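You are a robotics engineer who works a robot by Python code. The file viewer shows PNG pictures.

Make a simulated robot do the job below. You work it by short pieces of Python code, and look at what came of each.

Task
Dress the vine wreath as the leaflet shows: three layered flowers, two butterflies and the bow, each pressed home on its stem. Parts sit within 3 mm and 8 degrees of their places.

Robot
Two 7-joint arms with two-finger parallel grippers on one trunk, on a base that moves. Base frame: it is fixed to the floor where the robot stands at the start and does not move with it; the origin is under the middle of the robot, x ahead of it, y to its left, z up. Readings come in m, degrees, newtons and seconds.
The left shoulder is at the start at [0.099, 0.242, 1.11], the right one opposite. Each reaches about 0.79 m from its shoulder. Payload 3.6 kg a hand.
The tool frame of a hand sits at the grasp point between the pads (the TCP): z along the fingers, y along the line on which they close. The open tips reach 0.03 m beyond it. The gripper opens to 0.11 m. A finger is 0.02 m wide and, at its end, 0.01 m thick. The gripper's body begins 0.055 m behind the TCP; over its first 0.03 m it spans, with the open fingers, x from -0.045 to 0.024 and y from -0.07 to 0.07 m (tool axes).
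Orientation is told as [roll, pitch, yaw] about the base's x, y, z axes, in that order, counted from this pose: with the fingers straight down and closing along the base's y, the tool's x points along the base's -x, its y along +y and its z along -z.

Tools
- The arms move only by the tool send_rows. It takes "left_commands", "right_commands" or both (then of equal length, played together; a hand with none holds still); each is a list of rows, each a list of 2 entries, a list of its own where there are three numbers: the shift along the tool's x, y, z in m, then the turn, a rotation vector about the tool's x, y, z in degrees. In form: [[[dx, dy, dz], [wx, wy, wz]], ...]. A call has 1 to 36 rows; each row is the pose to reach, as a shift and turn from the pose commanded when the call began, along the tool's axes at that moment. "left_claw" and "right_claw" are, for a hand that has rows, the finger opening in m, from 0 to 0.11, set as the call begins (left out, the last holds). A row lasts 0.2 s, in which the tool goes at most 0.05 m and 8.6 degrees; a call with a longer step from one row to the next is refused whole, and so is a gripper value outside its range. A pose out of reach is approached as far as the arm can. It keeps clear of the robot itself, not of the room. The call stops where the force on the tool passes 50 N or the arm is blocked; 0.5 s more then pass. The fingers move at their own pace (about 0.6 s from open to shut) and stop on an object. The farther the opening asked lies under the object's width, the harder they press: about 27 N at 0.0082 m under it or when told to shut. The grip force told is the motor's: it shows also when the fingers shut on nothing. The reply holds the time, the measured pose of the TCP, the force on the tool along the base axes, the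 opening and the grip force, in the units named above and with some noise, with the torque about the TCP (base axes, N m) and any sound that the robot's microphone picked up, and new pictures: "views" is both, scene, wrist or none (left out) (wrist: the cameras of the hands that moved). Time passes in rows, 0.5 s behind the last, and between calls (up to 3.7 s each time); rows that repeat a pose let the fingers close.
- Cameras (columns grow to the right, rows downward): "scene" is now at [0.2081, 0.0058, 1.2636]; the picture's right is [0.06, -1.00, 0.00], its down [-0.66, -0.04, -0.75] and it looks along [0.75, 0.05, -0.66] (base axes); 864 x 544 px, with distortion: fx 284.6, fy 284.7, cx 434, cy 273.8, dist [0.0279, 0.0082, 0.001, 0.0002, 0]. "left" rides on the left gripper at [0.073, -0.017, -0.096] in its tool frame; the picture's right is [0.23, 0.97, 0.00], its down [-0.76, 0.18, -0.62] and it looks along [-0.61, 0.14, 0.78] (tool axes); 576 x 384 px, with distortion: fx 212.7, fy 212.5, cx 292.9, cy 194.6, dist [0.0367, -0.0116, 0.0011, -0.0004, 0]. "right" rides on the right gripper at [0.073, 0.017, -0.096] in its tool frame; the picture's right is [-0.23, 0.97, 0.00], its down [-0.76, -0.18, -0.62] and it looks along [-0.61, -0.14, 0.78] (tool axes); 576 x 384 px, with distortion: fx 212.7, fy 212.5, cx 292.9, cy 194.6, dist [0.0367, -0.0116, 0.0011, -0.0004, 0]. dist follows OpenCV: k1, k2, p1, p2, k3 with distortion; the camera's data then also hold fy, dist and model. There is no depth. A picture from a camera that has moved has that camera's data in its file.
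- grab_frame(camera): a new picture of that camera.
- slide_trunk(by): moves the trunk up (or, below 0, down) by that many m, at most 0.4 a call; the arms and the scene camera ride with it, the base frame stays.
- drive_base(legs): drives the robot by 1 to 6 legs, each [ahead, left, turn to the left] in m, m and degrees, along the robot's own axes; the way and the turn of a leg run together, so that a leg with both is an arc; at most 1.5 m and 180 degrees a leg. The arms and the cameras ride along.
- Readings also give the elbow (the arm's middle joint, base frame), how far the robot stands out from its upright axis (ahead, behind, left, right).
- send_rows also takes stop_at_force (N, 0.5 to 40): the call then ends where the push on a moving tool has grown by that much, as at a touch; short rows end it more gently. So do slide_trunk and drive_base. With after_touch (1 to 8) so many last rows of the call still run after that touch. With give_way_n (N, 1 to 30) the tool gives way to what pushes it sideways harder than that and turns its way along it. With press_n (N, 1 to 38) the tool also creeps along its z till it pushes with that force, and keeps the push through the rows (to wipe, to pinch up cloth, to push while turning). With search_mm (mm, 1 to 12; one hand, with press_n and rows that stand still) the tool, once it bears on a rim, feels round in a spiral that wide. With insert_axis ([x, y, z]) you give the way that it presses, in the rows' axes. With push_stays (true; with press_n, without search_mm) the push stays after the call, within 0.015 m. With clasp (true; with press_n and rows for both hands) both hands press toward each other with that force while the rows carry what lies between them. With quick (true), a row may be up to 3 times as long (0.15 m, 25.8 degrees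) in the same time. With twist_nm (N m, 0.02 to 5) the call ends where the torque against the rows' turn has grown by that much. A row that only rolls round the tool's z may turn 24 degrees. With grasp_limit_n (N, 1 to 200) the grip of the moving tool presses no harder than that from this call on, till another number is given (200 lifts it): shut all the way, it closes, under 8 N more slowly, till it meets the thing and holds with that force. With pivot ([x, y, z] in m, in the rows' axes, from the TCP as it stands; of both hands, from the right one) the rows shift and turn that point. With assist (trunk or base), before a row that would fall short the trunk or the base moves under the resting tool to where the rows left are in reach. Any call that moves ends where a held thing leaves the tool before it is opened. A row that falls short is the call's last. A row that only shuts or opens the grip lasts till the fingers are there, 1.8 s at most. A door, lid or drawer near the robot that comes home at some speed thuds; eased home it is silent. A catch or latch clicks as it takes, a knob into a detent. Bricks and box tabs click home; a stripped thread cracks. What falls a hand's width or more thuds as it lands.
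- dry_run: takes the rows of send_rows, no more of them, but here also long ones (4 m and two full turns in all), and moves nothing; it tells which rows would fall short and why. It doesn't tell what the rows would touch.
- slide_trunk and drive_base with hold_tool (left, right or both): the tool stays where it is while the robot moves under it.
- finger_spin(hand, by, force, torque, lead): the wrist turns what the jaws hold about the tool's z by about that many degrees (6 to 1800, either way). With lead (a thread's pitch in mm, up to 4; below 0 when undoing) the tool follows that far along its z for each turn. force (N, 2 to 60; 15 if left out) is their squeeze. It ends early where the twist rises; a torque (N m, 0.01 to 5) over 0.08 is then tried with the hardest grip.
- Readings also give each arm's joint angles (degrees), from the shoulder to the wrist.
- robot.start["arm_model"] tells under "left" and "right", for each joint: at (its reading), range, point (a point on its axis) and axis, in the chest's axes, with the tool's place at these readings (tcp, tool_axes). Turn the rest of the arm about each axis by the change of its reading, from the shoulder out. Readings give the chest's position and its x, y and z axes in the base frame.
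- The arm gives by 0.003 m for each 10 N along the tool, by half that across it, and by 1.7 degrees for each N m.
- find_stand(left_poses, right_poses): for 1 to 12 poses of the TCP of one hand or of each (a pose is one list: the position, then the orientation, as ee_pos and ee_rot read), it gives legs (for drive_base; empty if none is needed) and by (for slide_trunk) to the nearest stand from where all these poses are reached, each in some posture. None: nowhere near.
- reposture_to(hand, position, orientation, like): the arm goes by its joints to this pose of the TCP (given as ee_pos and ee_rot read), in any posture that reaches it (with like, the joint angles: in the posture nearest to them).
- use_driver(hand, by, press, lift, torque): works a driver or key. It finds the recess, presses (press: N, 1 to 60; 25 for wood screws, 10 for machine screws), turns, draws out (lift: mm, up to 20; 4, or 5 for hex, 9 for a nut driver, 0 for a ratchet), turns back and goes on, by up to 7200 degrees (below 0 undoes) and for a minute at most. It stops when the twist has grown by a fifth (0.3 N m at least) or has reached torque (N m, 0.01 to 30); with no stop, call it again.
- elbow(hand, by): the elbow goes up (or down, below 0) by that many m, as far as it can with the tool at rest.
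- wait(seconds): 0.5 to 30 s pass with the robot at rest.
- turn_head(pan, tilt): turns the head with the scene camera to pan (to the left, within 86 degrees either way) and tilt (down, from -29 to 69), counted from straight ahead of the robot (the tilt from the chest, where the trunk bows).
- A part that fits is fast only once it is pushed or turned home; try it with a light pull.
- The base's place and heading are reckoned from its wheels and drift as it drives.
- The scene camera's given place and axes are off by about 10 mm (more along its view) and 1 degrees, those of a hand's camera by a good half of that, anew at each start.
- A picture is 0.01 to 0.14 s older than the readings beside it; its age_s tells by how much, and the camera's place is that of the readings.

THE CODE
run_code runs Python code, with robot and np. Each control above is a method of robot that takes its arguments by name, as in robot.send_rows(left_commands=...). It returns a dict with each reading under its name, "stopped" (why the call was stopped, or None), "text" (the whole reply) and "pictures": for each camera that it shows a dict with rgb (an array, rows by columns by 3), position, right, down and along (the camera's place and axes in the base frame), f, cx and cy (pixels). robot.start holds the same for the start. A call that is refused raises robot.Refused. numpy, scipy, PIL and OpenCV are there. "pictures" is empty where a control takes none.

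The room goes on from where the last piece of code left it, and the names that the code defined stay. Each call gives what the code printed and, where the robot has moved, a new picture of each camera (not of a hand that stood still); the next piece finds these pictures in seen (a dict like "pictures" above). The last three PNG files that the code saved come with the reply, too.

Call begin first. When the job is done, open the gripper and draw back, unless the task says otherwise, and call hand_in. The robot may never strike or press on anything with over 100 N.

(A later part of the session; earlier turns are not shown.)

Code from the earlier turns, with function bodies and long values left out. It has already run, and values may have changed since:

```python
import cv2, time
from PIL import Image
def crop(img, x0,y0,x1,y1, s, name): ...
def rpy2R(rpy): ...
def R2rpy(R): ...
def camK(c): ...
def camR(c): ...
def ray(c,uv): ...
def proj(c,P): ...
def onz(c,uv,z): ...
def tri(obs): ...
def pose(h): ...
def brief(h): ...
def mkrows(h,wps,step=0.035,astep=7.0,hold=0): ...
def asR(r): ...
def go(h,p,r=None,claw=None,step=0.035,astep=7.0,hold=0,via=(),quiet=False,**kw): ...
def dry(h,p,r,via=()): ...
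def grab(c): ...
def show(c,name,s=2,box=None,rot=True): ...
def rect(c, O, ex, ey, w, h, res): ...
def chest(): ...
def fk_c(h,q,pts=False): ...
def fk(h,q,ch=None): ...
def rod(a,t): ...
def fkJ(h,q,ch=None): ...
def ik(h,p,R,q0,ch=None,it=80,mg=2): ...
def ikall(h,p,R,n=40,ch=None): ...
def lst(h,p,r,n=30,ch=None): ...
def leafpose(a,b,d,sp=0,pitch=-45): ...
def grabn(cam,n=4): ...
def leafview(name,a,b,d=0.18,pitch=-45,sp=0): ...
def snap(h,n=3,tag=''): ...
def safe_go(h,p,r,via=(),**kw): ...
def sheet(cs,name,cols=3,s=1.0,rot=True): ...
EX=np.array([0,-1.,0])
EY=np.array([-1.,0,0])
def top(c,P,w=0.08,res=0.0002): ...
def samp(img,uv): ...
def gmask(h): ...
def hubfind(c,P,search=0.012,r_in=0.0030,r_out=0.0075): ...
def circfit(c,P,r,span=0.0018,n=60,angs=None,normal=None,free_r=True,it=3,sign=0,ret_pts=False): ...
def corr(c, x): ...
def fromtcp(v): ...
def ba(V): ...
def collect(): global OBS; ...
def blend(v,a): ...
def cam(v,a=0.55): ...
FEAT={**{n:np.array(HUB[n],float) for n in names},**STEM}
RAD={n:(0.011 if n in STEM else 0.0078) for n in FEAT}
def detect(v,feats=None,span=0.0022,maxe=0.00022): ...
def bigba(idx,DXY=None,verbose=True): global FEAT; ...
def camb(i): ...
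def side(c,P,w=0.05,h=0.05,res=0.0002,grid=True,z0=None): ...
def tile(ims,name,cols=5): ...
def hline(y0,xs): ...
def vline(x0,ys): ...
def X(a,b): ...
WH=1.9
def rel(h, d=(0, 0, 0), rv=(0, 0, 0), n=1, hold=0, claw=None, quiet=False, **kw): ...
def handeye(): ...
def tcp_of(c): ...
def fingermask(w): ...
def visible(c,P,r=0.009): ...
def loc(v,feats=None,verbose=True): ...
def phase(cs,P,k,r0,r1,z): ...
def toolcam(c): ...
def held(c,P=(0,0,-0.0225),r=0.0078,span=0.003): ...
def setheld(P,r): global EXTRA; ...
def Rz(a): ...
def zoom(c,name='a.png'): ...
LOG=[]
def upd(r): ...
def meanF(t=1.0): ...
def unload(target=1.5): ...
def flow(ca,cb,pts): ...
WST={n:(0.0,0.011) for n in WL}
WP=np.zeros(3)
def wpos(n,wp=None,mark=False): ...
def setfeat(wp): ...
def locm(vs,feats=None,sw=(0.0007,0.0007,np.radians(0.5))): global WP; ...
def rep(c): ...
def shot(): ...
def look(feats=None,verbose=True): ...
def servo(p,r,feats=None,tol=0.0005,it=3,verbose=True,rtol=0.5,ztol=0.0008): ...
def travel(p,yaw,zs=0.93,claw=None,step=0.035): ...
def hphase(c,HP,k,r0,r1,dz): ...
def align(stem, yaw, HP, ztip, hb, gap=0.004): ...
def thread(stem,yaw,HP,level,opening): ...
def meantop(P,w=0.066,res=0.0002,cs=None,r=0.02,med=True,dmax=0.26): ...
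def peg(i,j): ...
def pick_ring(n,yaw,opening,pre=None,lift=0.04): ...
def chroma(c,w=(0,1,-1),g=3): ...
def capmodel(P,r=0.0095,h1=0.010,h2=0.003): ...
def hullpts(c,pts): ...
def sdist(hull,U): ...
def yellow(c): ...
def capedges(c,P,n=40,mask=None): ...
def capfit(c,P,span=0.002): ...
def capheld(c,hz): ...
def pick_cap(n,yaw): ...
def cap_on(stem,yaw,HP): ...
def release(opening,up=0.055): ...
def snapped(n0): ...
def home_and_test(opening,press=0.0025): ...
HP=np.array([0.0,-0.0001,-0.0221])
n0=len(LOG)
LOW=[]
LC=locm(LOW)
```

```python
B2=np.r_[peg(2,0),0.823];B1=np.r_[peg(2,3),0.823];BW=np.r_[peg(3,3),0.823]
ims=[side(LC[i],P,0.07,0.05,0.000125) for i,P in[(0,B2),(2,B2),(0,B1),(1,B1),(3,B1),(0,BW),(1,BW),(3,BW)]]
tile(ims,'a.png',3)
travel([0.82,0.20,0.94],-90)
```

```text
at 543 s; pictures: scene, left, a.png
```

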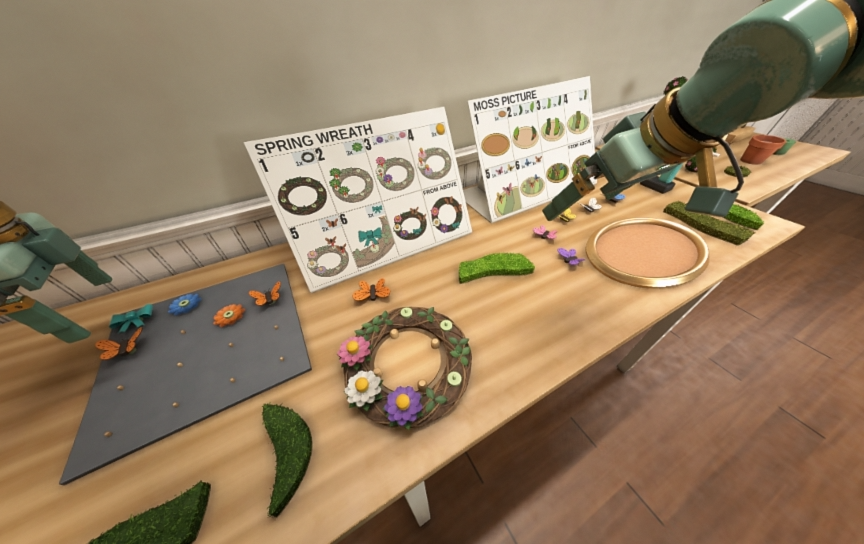

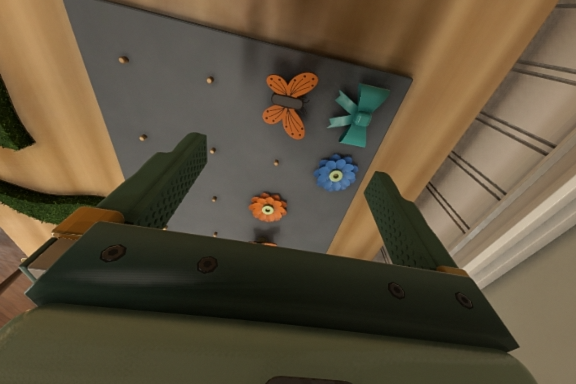

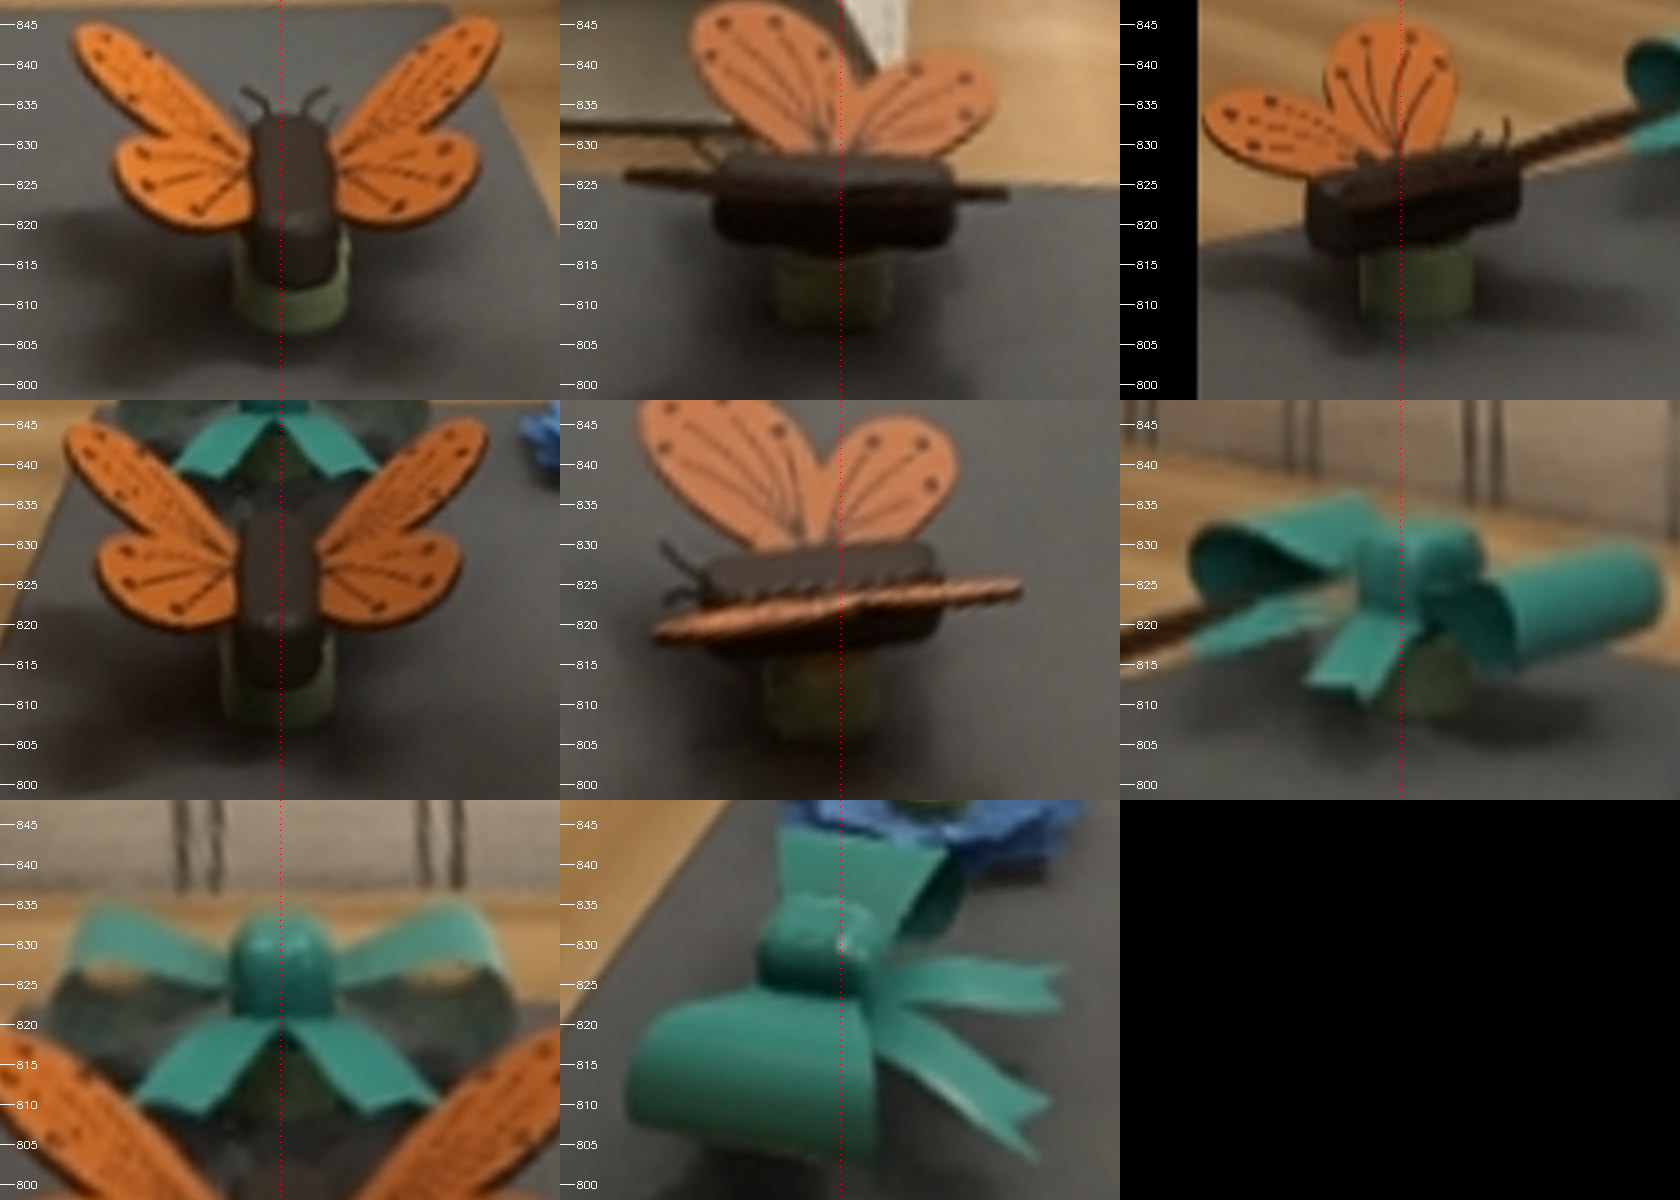

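```python
def htop(c,z,w=0.07,res=0.0001,tick=0.005):
    d=toolcam(c); im=rect(d,np.array([0,0,z]),EX,EY,w,w,res).copy(); N=int(round(w/res)); im=np.clip((im[:N,:N]/255.)**0.7*255,0,255).astype(np.uint8).copy()
    for k in range(-6,7):
        j=int(round(N/2+k*tick/res)); col=(0,255,255) if k==0 else (255,255,255)
        if 0<=j<N: im[j,::(4 if k==0 else 10)]=col; im[::(4 if k==0 else 10),j]=col
    return im
B1=np.array([0.8108,0.2165,0.828])
travel([B1[0],B1[1],0.876],-88.5,claw=0.048)
c=servo([B1[0],B1[1],0.876],[0,0,-88.5],tol=0.0006,it=2); rep(c); cb1=c
tile([htop(c,0.828-c['p'][2]),htop(c,0.833-c['p'][2])],'a.png',2)
```

```text
err mm [ 0.11 -0.13 -0.85] deg [ 0.08 -0.12 -0.17] []
 err mm [-0.77  0.67 -0.38] deg [ 0.08 -0.1  -0.17] []
 err mm [-0.51  0.15  0.37] deg [ 0.07 -0.1  -0.12] []
loc [0.8113 0.2164 0.8756] [ -0.1   -0.07 -88.38] {} wreath [-2.75 -1.5 ] 1.13
at 547 s; pictures: scene, left, a.png
```

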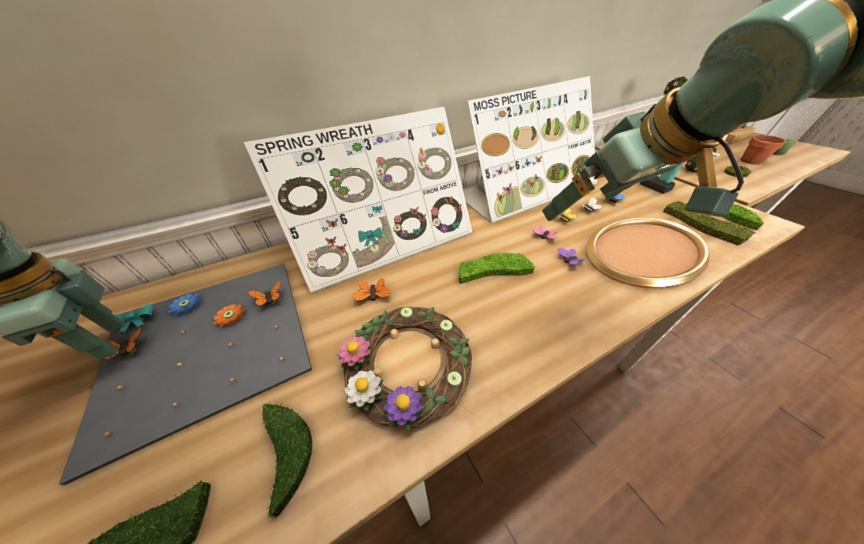

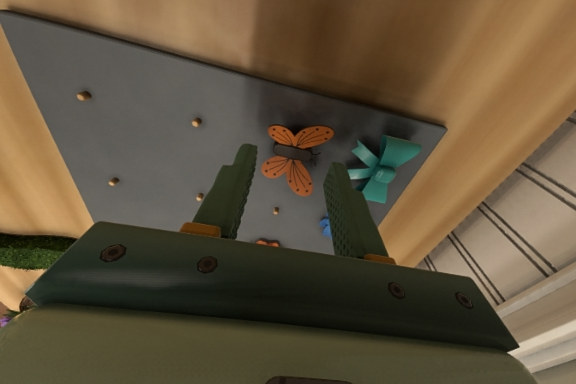

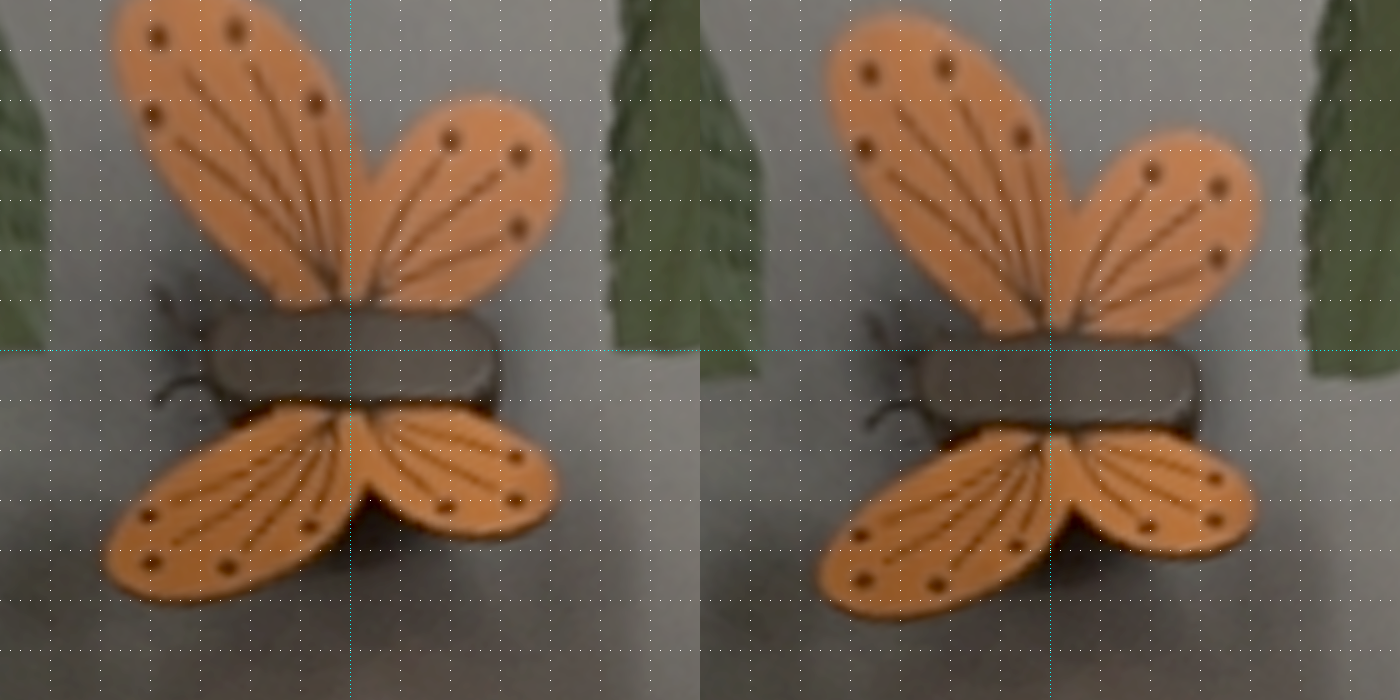

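```python
r=rel('left',[-0.0005,0.0005,0.850-c['p'][2]],n=14,hold=2,stop_at_force=2.5)
c=look(); tile([htop(c,0.828-c['p'][2]),np.array(Image.fromarray(c['rgb'][240:100:-1,362:222:-1]).resize((700,700),Image.BICUBIC))],'a.png',2)
```

```text
left p [0.8094 0.2184 0.8504] r [-0.1, 0.0, -88.4] F [0.6, 0.6, -0.2] M [-0.03, -0.01, -0.02] w 0.0475 g 0.0 stop None
loc [0.8104 0.2178 0.8504] [ -0.05  -0.07 -88.32] {} wreath [-2.75 -1.5 ] 1.13
at 550 s; pictures: scene, left, a.png
```

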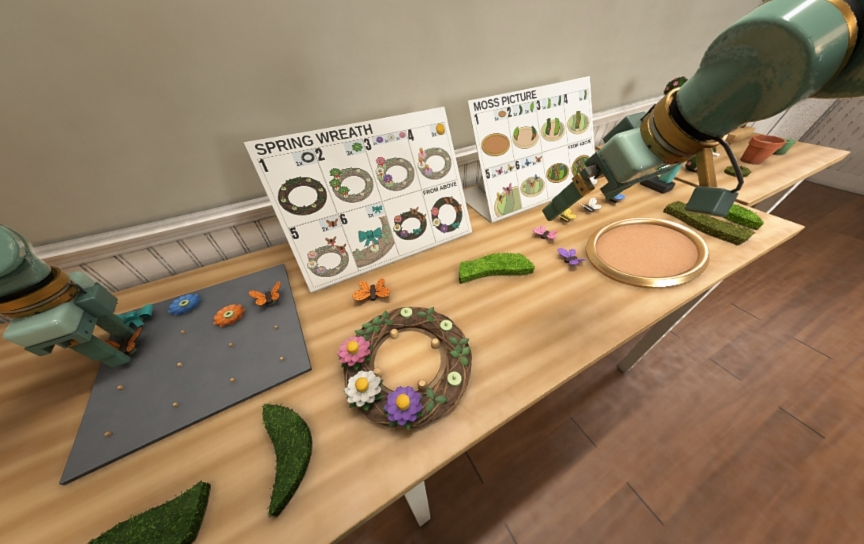

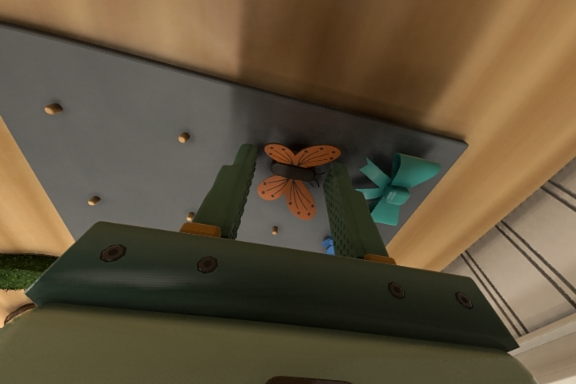

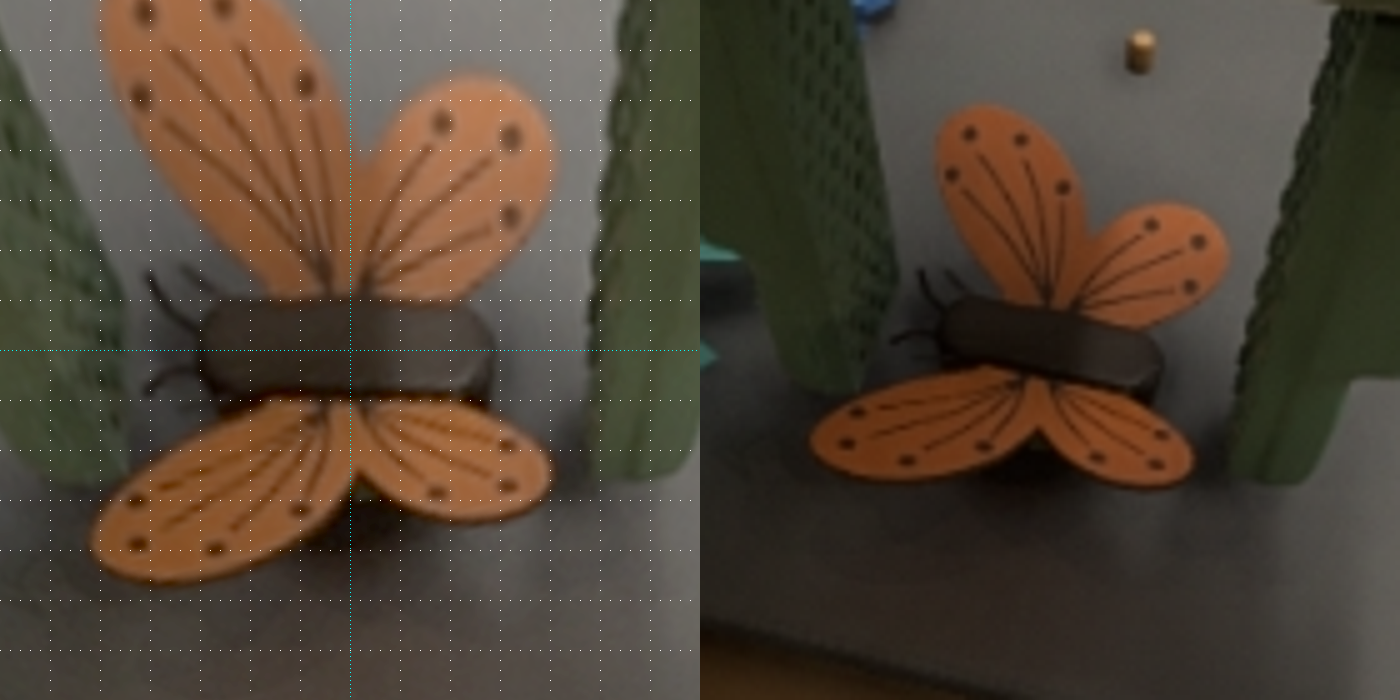

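```python
def hview(c,z,name='a.png'):
    tile([htop(c,z),np.array(Image.fromarray(c['rgb'][240:100:-1,362:222:-1]).resize((700,700),Image.BICUBIC))],name,2)
rel('left',[0,0,0],n=1,hold=6,claw=0.0,grasp_limit_n=5); meanF(0.6)
c=look(); hview(c,0.828-c['p'][2])
```

```text
left p [0.8094 0.2188 0.8504] r [-0.2, 0.0, -88.3] F [0.8, -0.8, 1.6] M [-0.02, -0.01, -0.04] w 0.0333 g 6.5 stop None
mean F [0.39, -0.59, 1.11] p [0.8094, 0.2188, 0.8504] w 0.0333
loc [0.8103 0.2181 0.8504] [ -0.14  -0.07 -88.26] {} wreath [-2.75 -1.5 ] 1.13
at 553 s; pictures: scene, left, a.png
```

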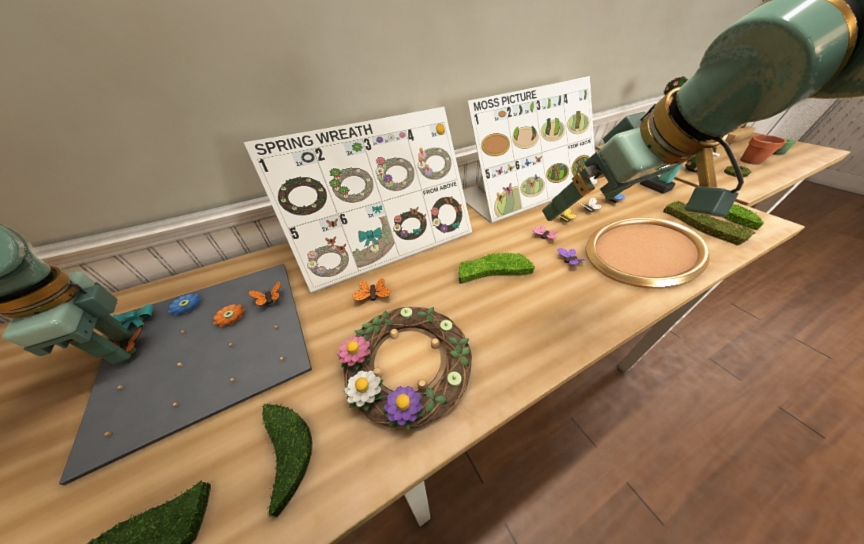

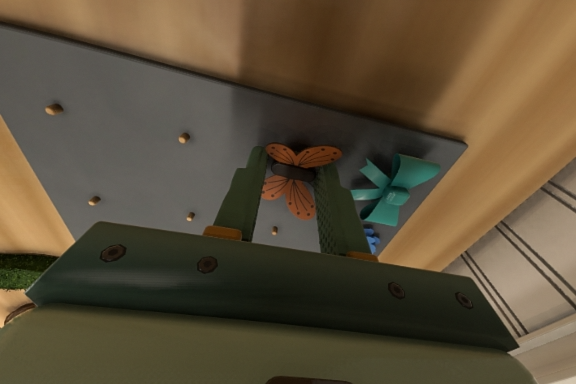

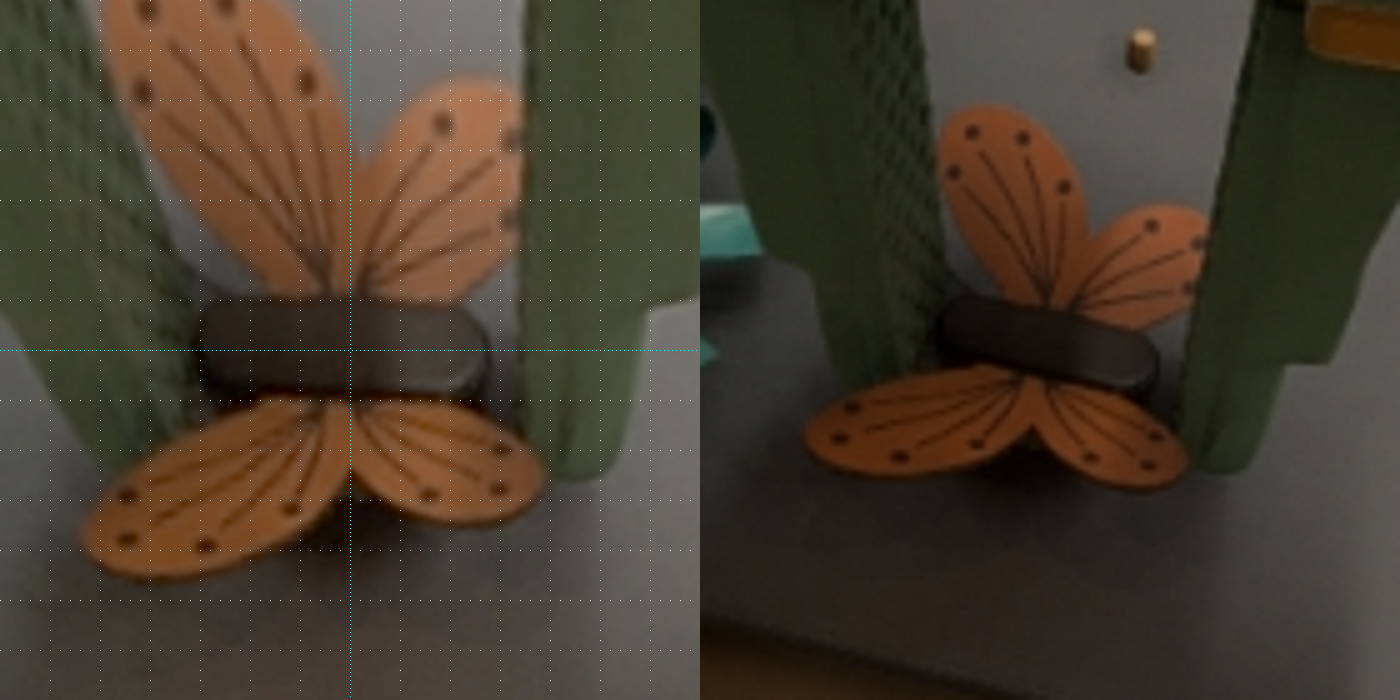

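```python
rel('left',[0,0,0],n=1,hold=3,claw=0.0,grasp_limit_n=14); c=look(); hz=0.828-c['p'][2]; hview(c,hz,'b.png')
r=rel('left',[0,0,0.012],n=8,hold=1,stop_at_force=5)
if not r['stopped']:
    rel('left',[0,0,0.035],n=3,hold=1)
c=look(); hview(c,hz); print(hz)
```

```text
left p [0.8097 0.2188 0.8503] r [-0.2, 0.0, -88.3] F [-0.8, 0.4, 1.6] M [-0.01, 0.04, -0.01] w 0.0327 g 12.5 stop None
loc [0.8106 0.2181 0.8503] [ -0.15  -0.05 -88.25] {} wreath [-2.75 -1.5 ] 1.13
left p [0.8093 0.2188 0.8624] r [-0.2, 0.0, -88.3] F [-0.1, -0.6, -0.2] M [-0.04, -0.04, 0.02] w 0.0327 g 12.0 stop None
left p [0.8099 0.2178 0.8969] r [-0.2, 0.0, -88.3] F [0.0, 0.9, 0.1] M [-0.03, 0.02, -0.01] w 0.0327 g 12.3 stop None
loc [0.8109 0.2182 0.897 ] [ -0.21  -0.05 -88.3 ] {} wreath [-2.75 -1.5 ] 1.13
-0.022321195330264332
at 557 s; pictures: scene, left, b.png, a.png
```

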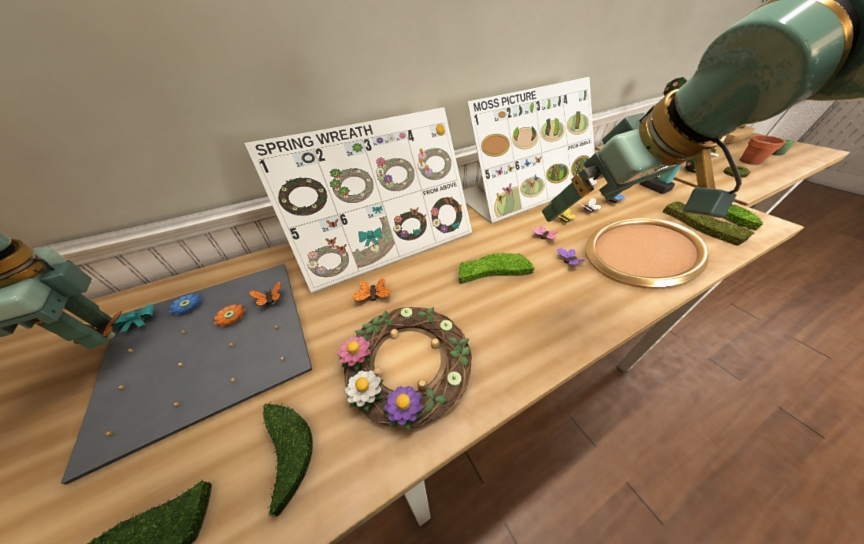

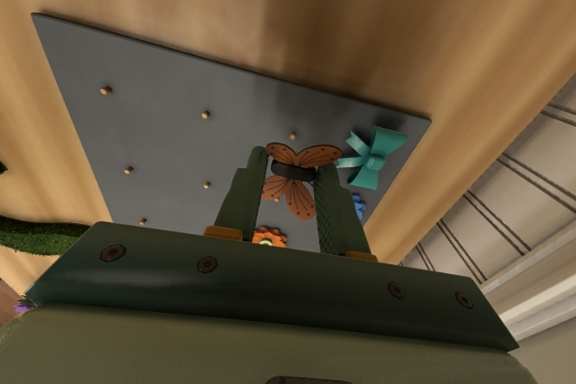

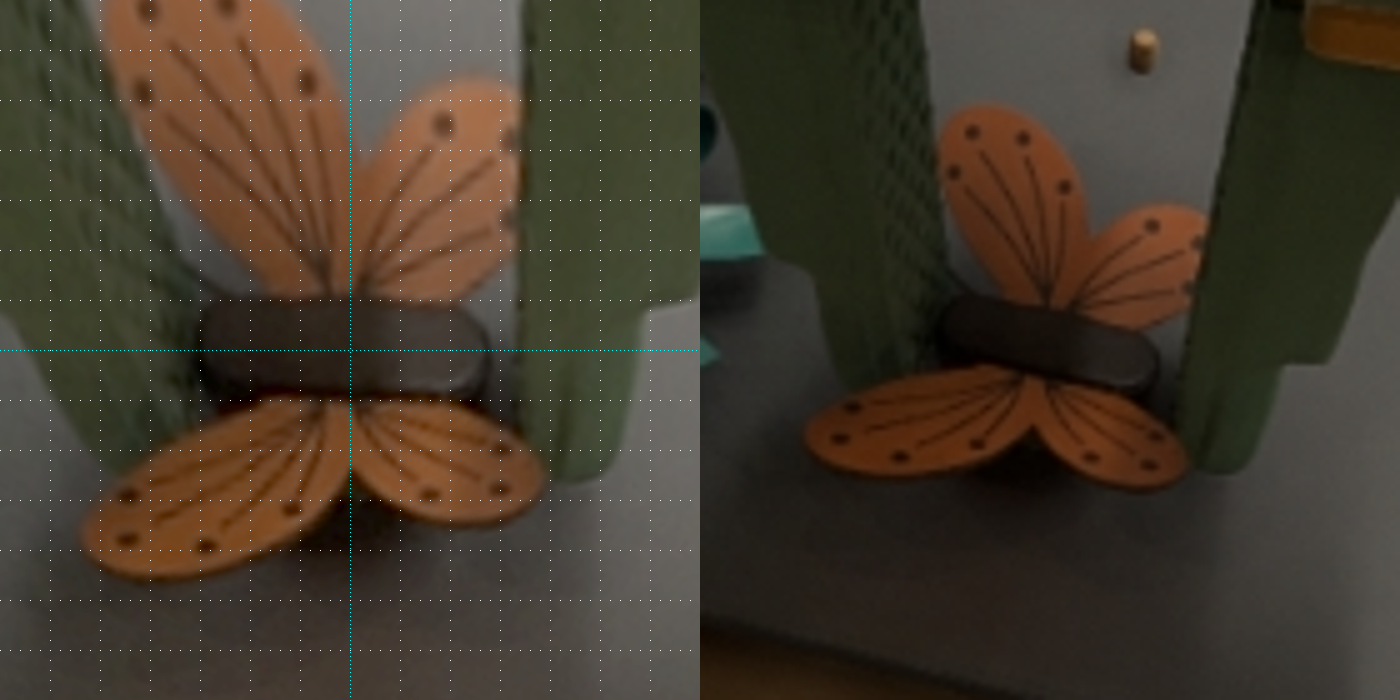

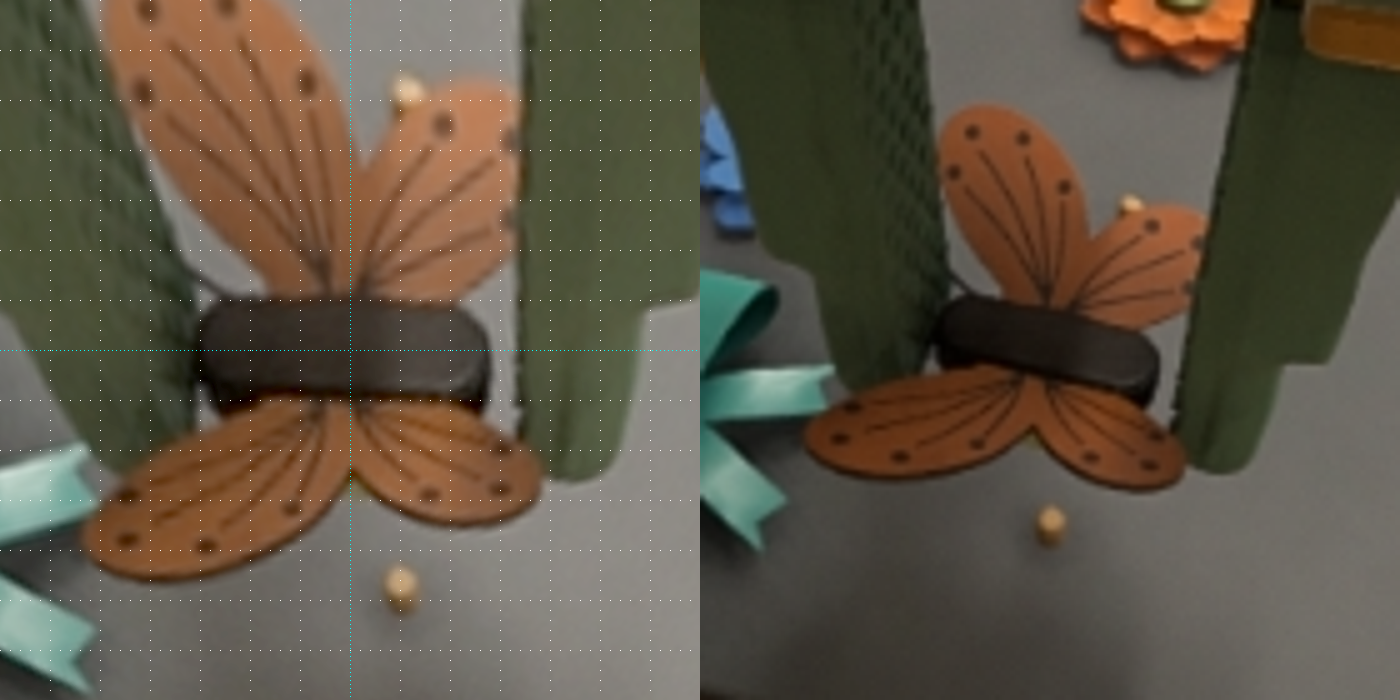

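```python
Q,r_,e=circfit(c,onz(c,(292.3,134.8),0.816),0.0018,span=0.001,sign=-1); print('peg',Q,r_,'in hand frame',Rz(88.3)@(Q-c['p']))
HP=np.array([0.0004,0.00065,hz]); setheld(HP,0.03)
travel([0.72,0.05,0.95],-85); travel([0.59,-0.20,0.955],-85); vs=[shot()]
travel([0.60,-0.24,0.94],-60); vs.append(shot())
travel([0.62,-0.22,0.94],-110); vs.append(shot())
for c in locm(vs,sw=(0.002,0.002,0.02)): rep(c)
hview(c,hz)
```

```text
peg [0.8103 0.2166 0.816 ] 0.001926181483909904 in hand frame [ 0.0016 -0.0006 -0.081 ]
loc [ 0.5904 -0.1999  0.9546] [  0.29  -0.07 -85.23] {'s4': [0.0, 0.0]} wreath [-2.38 -1.17] 1.09
loc [ 0.6001 -0.2388  0.94  ] [ -0.28  -0.1  -60.1 ] {'s4': [0.0, 0.0]} wreath [-2.38 -1.17] 1.09
loc [ 0.6217 -0.2195  0.9405] [  -0.28    0.3  -109.89] {'s4': [-0.0, -0.0]} wreath [-2.38 -1.17] 1.09
at 568 s; pictures: scene, left, a.png
```

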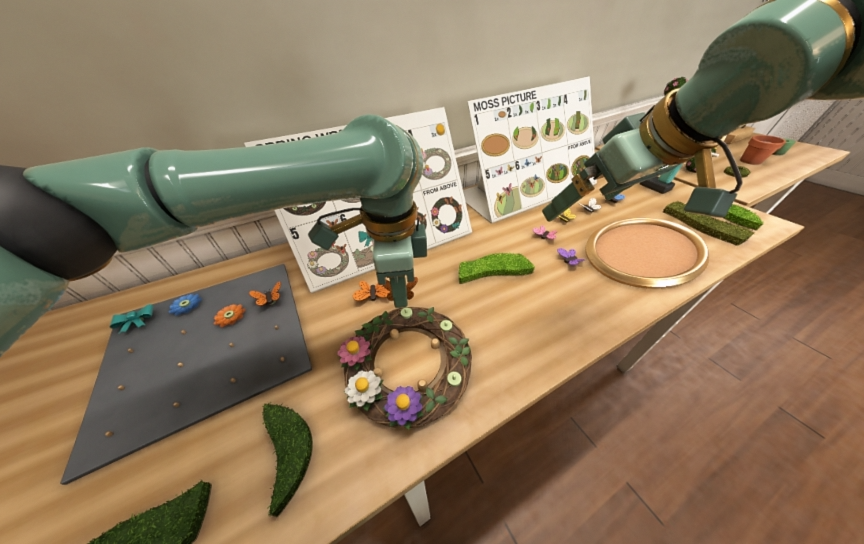

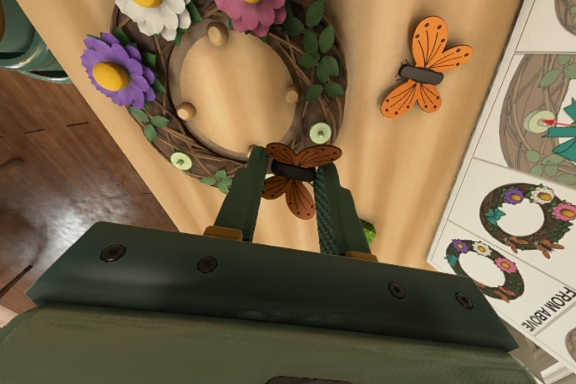

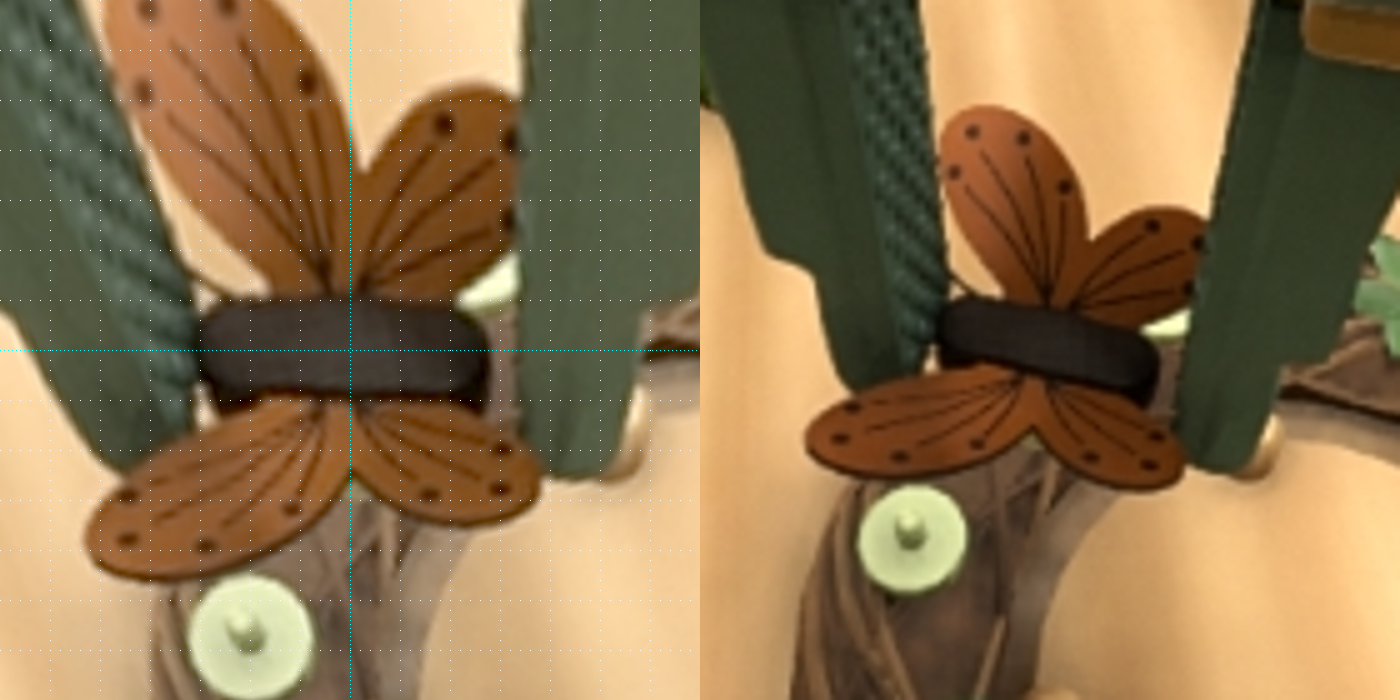

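```python
def polymask(poly):
    m=np.zeros((384,576),np.uint8); cv2.fillPoly(m,[np.array(poly,np.int32)],1); return m>0
BMASK=polymask([(262,141),(343,142),(343,165),(320,175),(320,222),(298,222),(255,200)])
EXTRA=BMASK
_detect0=detect
def detect(v,feats=None,span=0.0022,maxe=0.00022):
    feats=list(FEAT) if feats is None else feats
    caps=[n for n in feats if abs(RAD[n]-0.0094)<1e-6]; rest=[n for n in feats if n not in caps]
    o=_detect0(v,rest,span,maxe) if rest else {}
    for n in caps:
        P=FEAT[n]; d=P-v['position']
        if not visible(v,P,0.011) or np.linalg.norm(d)>0.3 or -d[2]/np.linalg.norm(d)<0.7: continue
        Q,r,e=circfit(chroma(v,(0.6,0.4,-1.0),1.2),P,0.0094,span=span,sign=-1,it=3)
        if e<0.00025 and abs(r-0.0094)<0.0004 and np.linalg.norm(Q-P)<0.003: o[n]=(proj(v,Q),r,e)
    return o
for n in('s1','s2','s3'): WST[n]=(0.028,0.0094)
setfeat(WP)
for v in vs: v['extra']=BMASK
for c in locm(vs,sw=(0.002,0.002,0.02)): rep(c)
yaw=WH+np.degrees(WP[2])-90+2.2; print(yaw)
hb=hz-0.019
c,tgt=align('s6',yaw,HP,0.8362,hb,gap=0.004); rep(c); hview(c,hz)
```

```text
loc [ 0.5904 -0.1999  0.955 ] [  0.3   -0.05 -85.23] {'s4': [0.1, -0.0], 's1': [0.3, 0.1], 's3': [-0.9, 0.1]} wreath [-2.22 -1.47] 0.88
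loc [ 0.6001 -0.2388  0.94  ] [ -0.28  -0.1  -60.1 ] {'s4': [-0.0, 0.0]} wreath [-2.22 -1.47] 0.88
loc [ 0.6217 -0.2195  0.9405] [  -0.28    0.3  -109.89] {'s4': [-0.0, -0.0]} wreath [-2.22 -1.47] 0.88
-85.01674462350064
 err mm [ 0.62 -1.02 -0.76] deg [-0.09 -0.04 -0.06] ['s4']
 err mm [-0.2   0.21  0.36] deg [-0.1  -0.02 -0.08] ['s4']
 err mm [ 0.96  0.41 -0.1 ] deg [-0.08 -0.   -0.16] ['s4']
 err mm [-1.18  0.27 -0.43] deg [-0.1   0.01 -0.14] ['s4']
 err mm [ 0.59 -0.21  0.71] deg [-0.07  0.02 -0.08] ['s4']
 err mm [0.56 0.51 0.03] deg [-0.07 -0.02 -0.08] ['s4']
 err mm [-0.02 -0.47 -0.17] deg [-0.1   0.02 -0.1 ] ['s4']
loc [ 0.6472 -0.2327  0.8817] [  0.03   0.1  -84.92] {'s4': [-0.0, 0.0]} wreath [-1.47 -0.98] 0.88
at 576 s; pictures: scene, left, a.png
```

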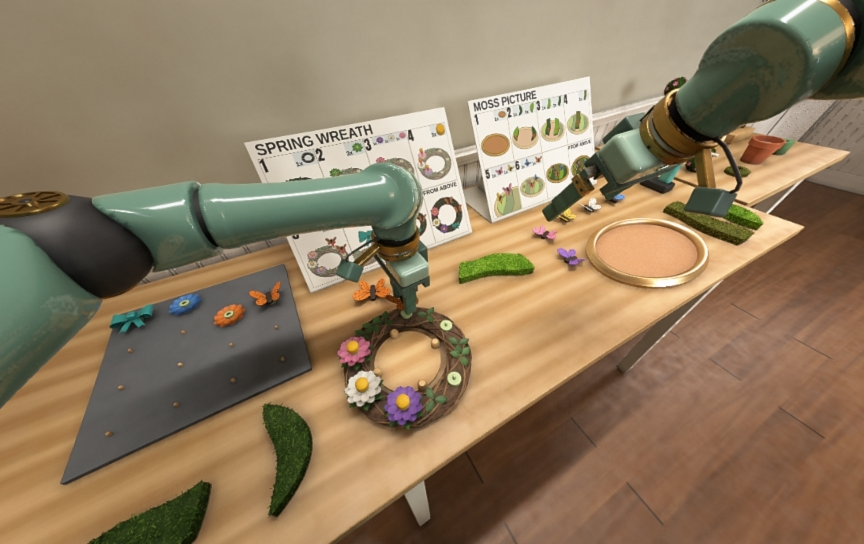

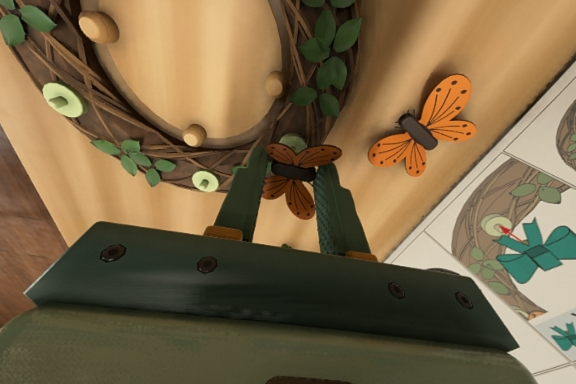

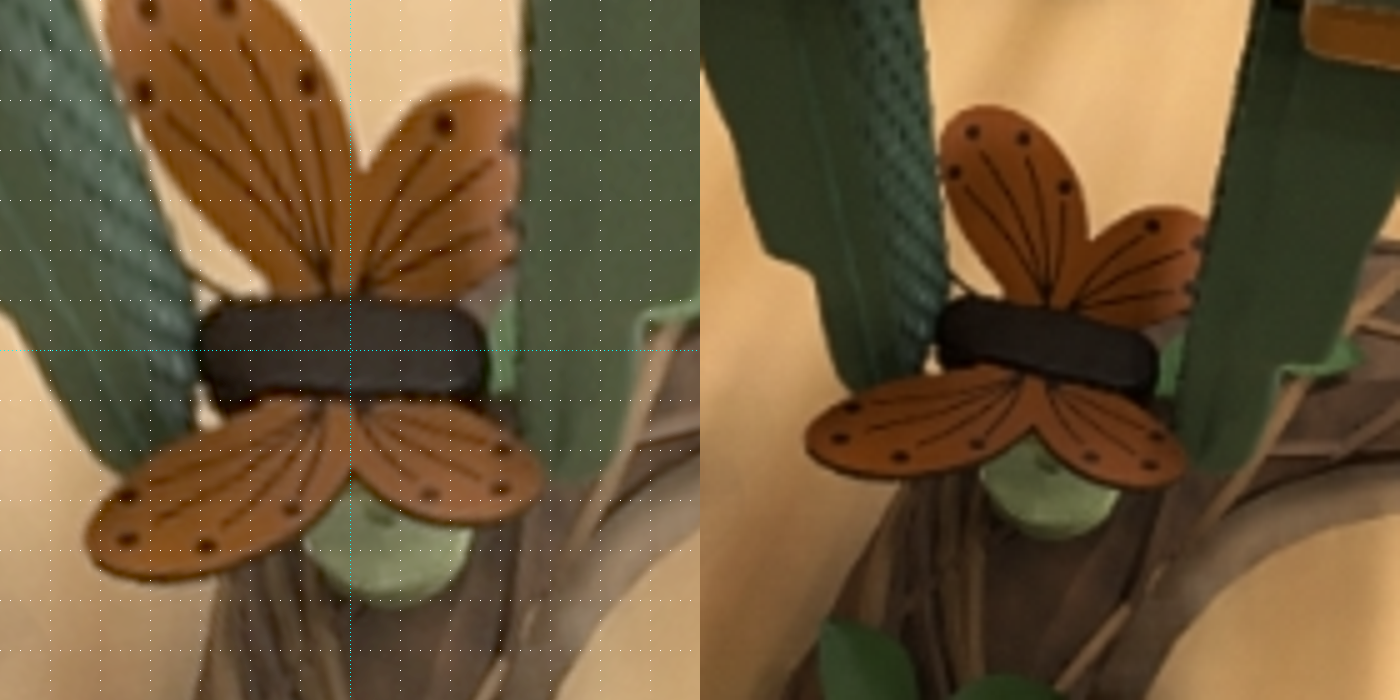

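```python
def discerr(c,HP,a0=115,a1=245):
    d=toolcam(c); z=0.8262-c['p'][2]
    Q,r,e=circfit(d,[HP[0],HP[1],z],0.01094,span=0.002,sign=-1,angs=np.radians(np.arange(a0,a1,4)),free_r=False,it=4)
    # allow for the hand's small tilt
    F=np.diag([-1.,1,-1]); Qw=c['p']+c['R']@F@Q; Hw=c['p']+c['R']@F@np.array([HP[0],HP[1],HP[2]-0.019])
    return (Qw-Hw)[:2],e
e,q=discerr(c,HP); print('direct err mm',e*1e3,q*1e3,'s5 check',circfit(c,wpos('s5'),0.011,sign=-1)[0]-wpos('s5'))
if np.linalg.norm(e)>0.0008:
    rel('left',np.r_[e*0.8,0],n=1,hold=2); c=look(); e,q=discerr(c,HP); print('direct err mm',e*1e3,q*1e3)
zseat=0.8262-hb; n0=len(LOG)
if np.linalg.norm(e)<0.001:
    r=rel('left',[0,0,zseat-0.002-c['p'][2]],n=18,hold=2,stop_at_force=4)
    c=look(); print('over seat mm',round((c['p'][2]-zseat)*1e3,2),snapped(n0)); meanF(0.6); hview(c,hz)
```

```text
direct err mm [-0.4355 -0.2159] 0.1748216991539839 s5 check [-0.0006  0.0002  0.    ]
  >> heard: snap
left p [ 0.6471 -0.2316  0.8687] r [0.1, 0.0, -84.9] F [-1.1, 0.6, 2.2] M [-0.06, -0.08, 0.0] w 0.0328 g 12.3 stop None
  >> heard: snap
loc [ 0.6474 -0.2318  0.8683] [  0.12   0.02 -84.91] {'s4': [0.0, -0.0]} wreath [-1.66 -1.25] 0.96
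over seat mm 0.78 True
mean F [-0.54, 0.75, 3.12] p [0.6471, -0.2316, 0.8687] w 0.0328
at 580 s; pictures: scene, left, a.png
```

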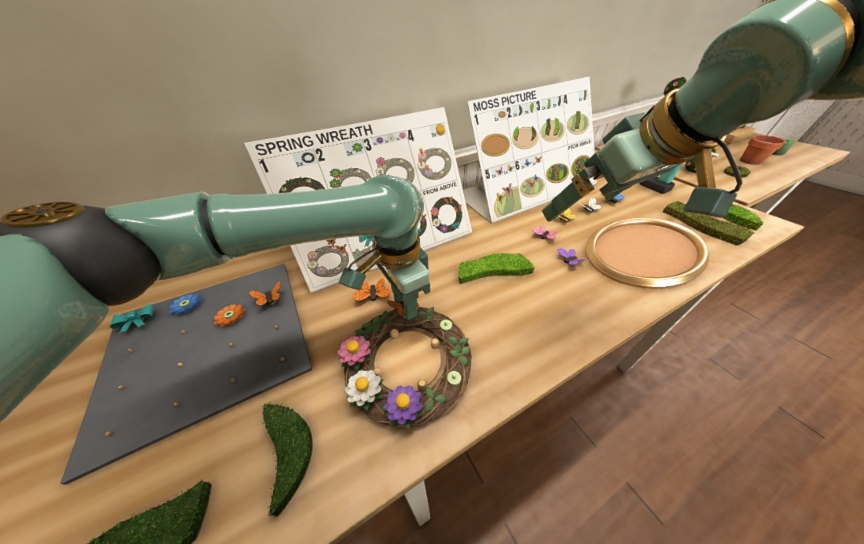

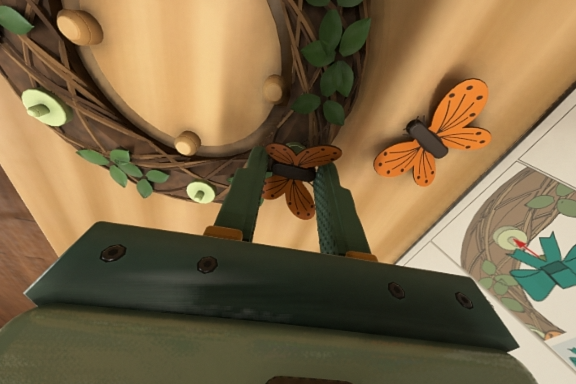

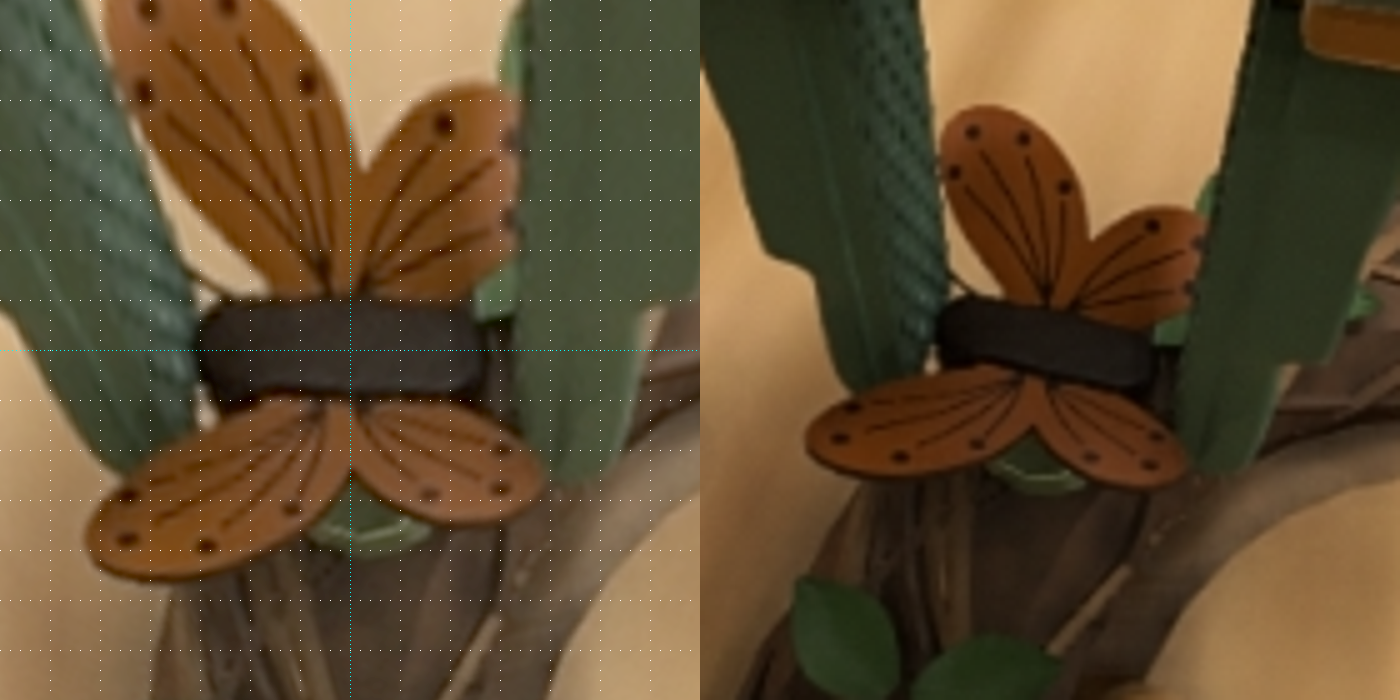

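```python
if home_and_test(0.048,press=0.002):
    c=look(); print('over seat mm',round((c['p'][2]-zseat)*1e3,2))
    release(0.048); WST['s6']=None; setfeat(WP); c=look(); hview(c,0.8452-c['p'][2],'b.png')
    B2=np.array([0.8149,-0.0054,0.828])
    travel([0.72,0.02,0.94],-88.5); travel([B2[0],B2[1],0.876],-88.5,claw=0.048)
    c=servo([B2[0],B2[1],0.876],[0,0,-88.5],tol=0.0008,it=2); rep(c); hview(c,0.828-c['p'][2])
```

```text
mean F [1.37, 0.62, 8.56] p [0.6471, -0.2316, 0.8686] w 0.0328
mean F [1.12, 0.78, 8.05] p [0.6471, -0.2316, 0.8686] w 0.0328
mean F [-0.82, 1.76, 3.53] p [0.6471, -0.2316, 0.8687] w 0.0328
mean F [-0.94, 0.91, 1.54] p [0.6473, -0.2318, 0.8687] w 0.0328
mean F [0.25, -0.12, -1.15] p [0.6485, -0.2334, 0.8678] w 0.0328
mean F [1.28, -0.7, 1.8] p [0.6484, -0.2334, 0.8678] w 0.0328
HOLDS
loc [ 0.6483 -0.2328  0.8681] [  0.09  -0.01 -84.93] {'s4': [-0.0, -0.0]} wreath [-1.13 -1.57] 1.43
over seat mm 0.57
loc [ 0.6466 -0.2326  0.9218] [  0.09   0.04 -84.92] {'s4': [-0.0, -0.0]} wreath [-0.87 -1.65] 1.59
 err mm [-0.9   0.85 -0.32] deg [-0.11  0.48 -0.12] ['orange']
 err mm [-0.29 -0.12  0.74] deg [ 0.06 -0.16 -0.1 ] ['orange']
loc [ 0.8152 -0.0053  0.8753] [ -0.16  -0.06 -88.4 ] {'orange': [0.0, -0.0]} wreath [-0.87 -1.65] 1.59
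at 599 s; pictures: scene, left, b.png, a.png
```

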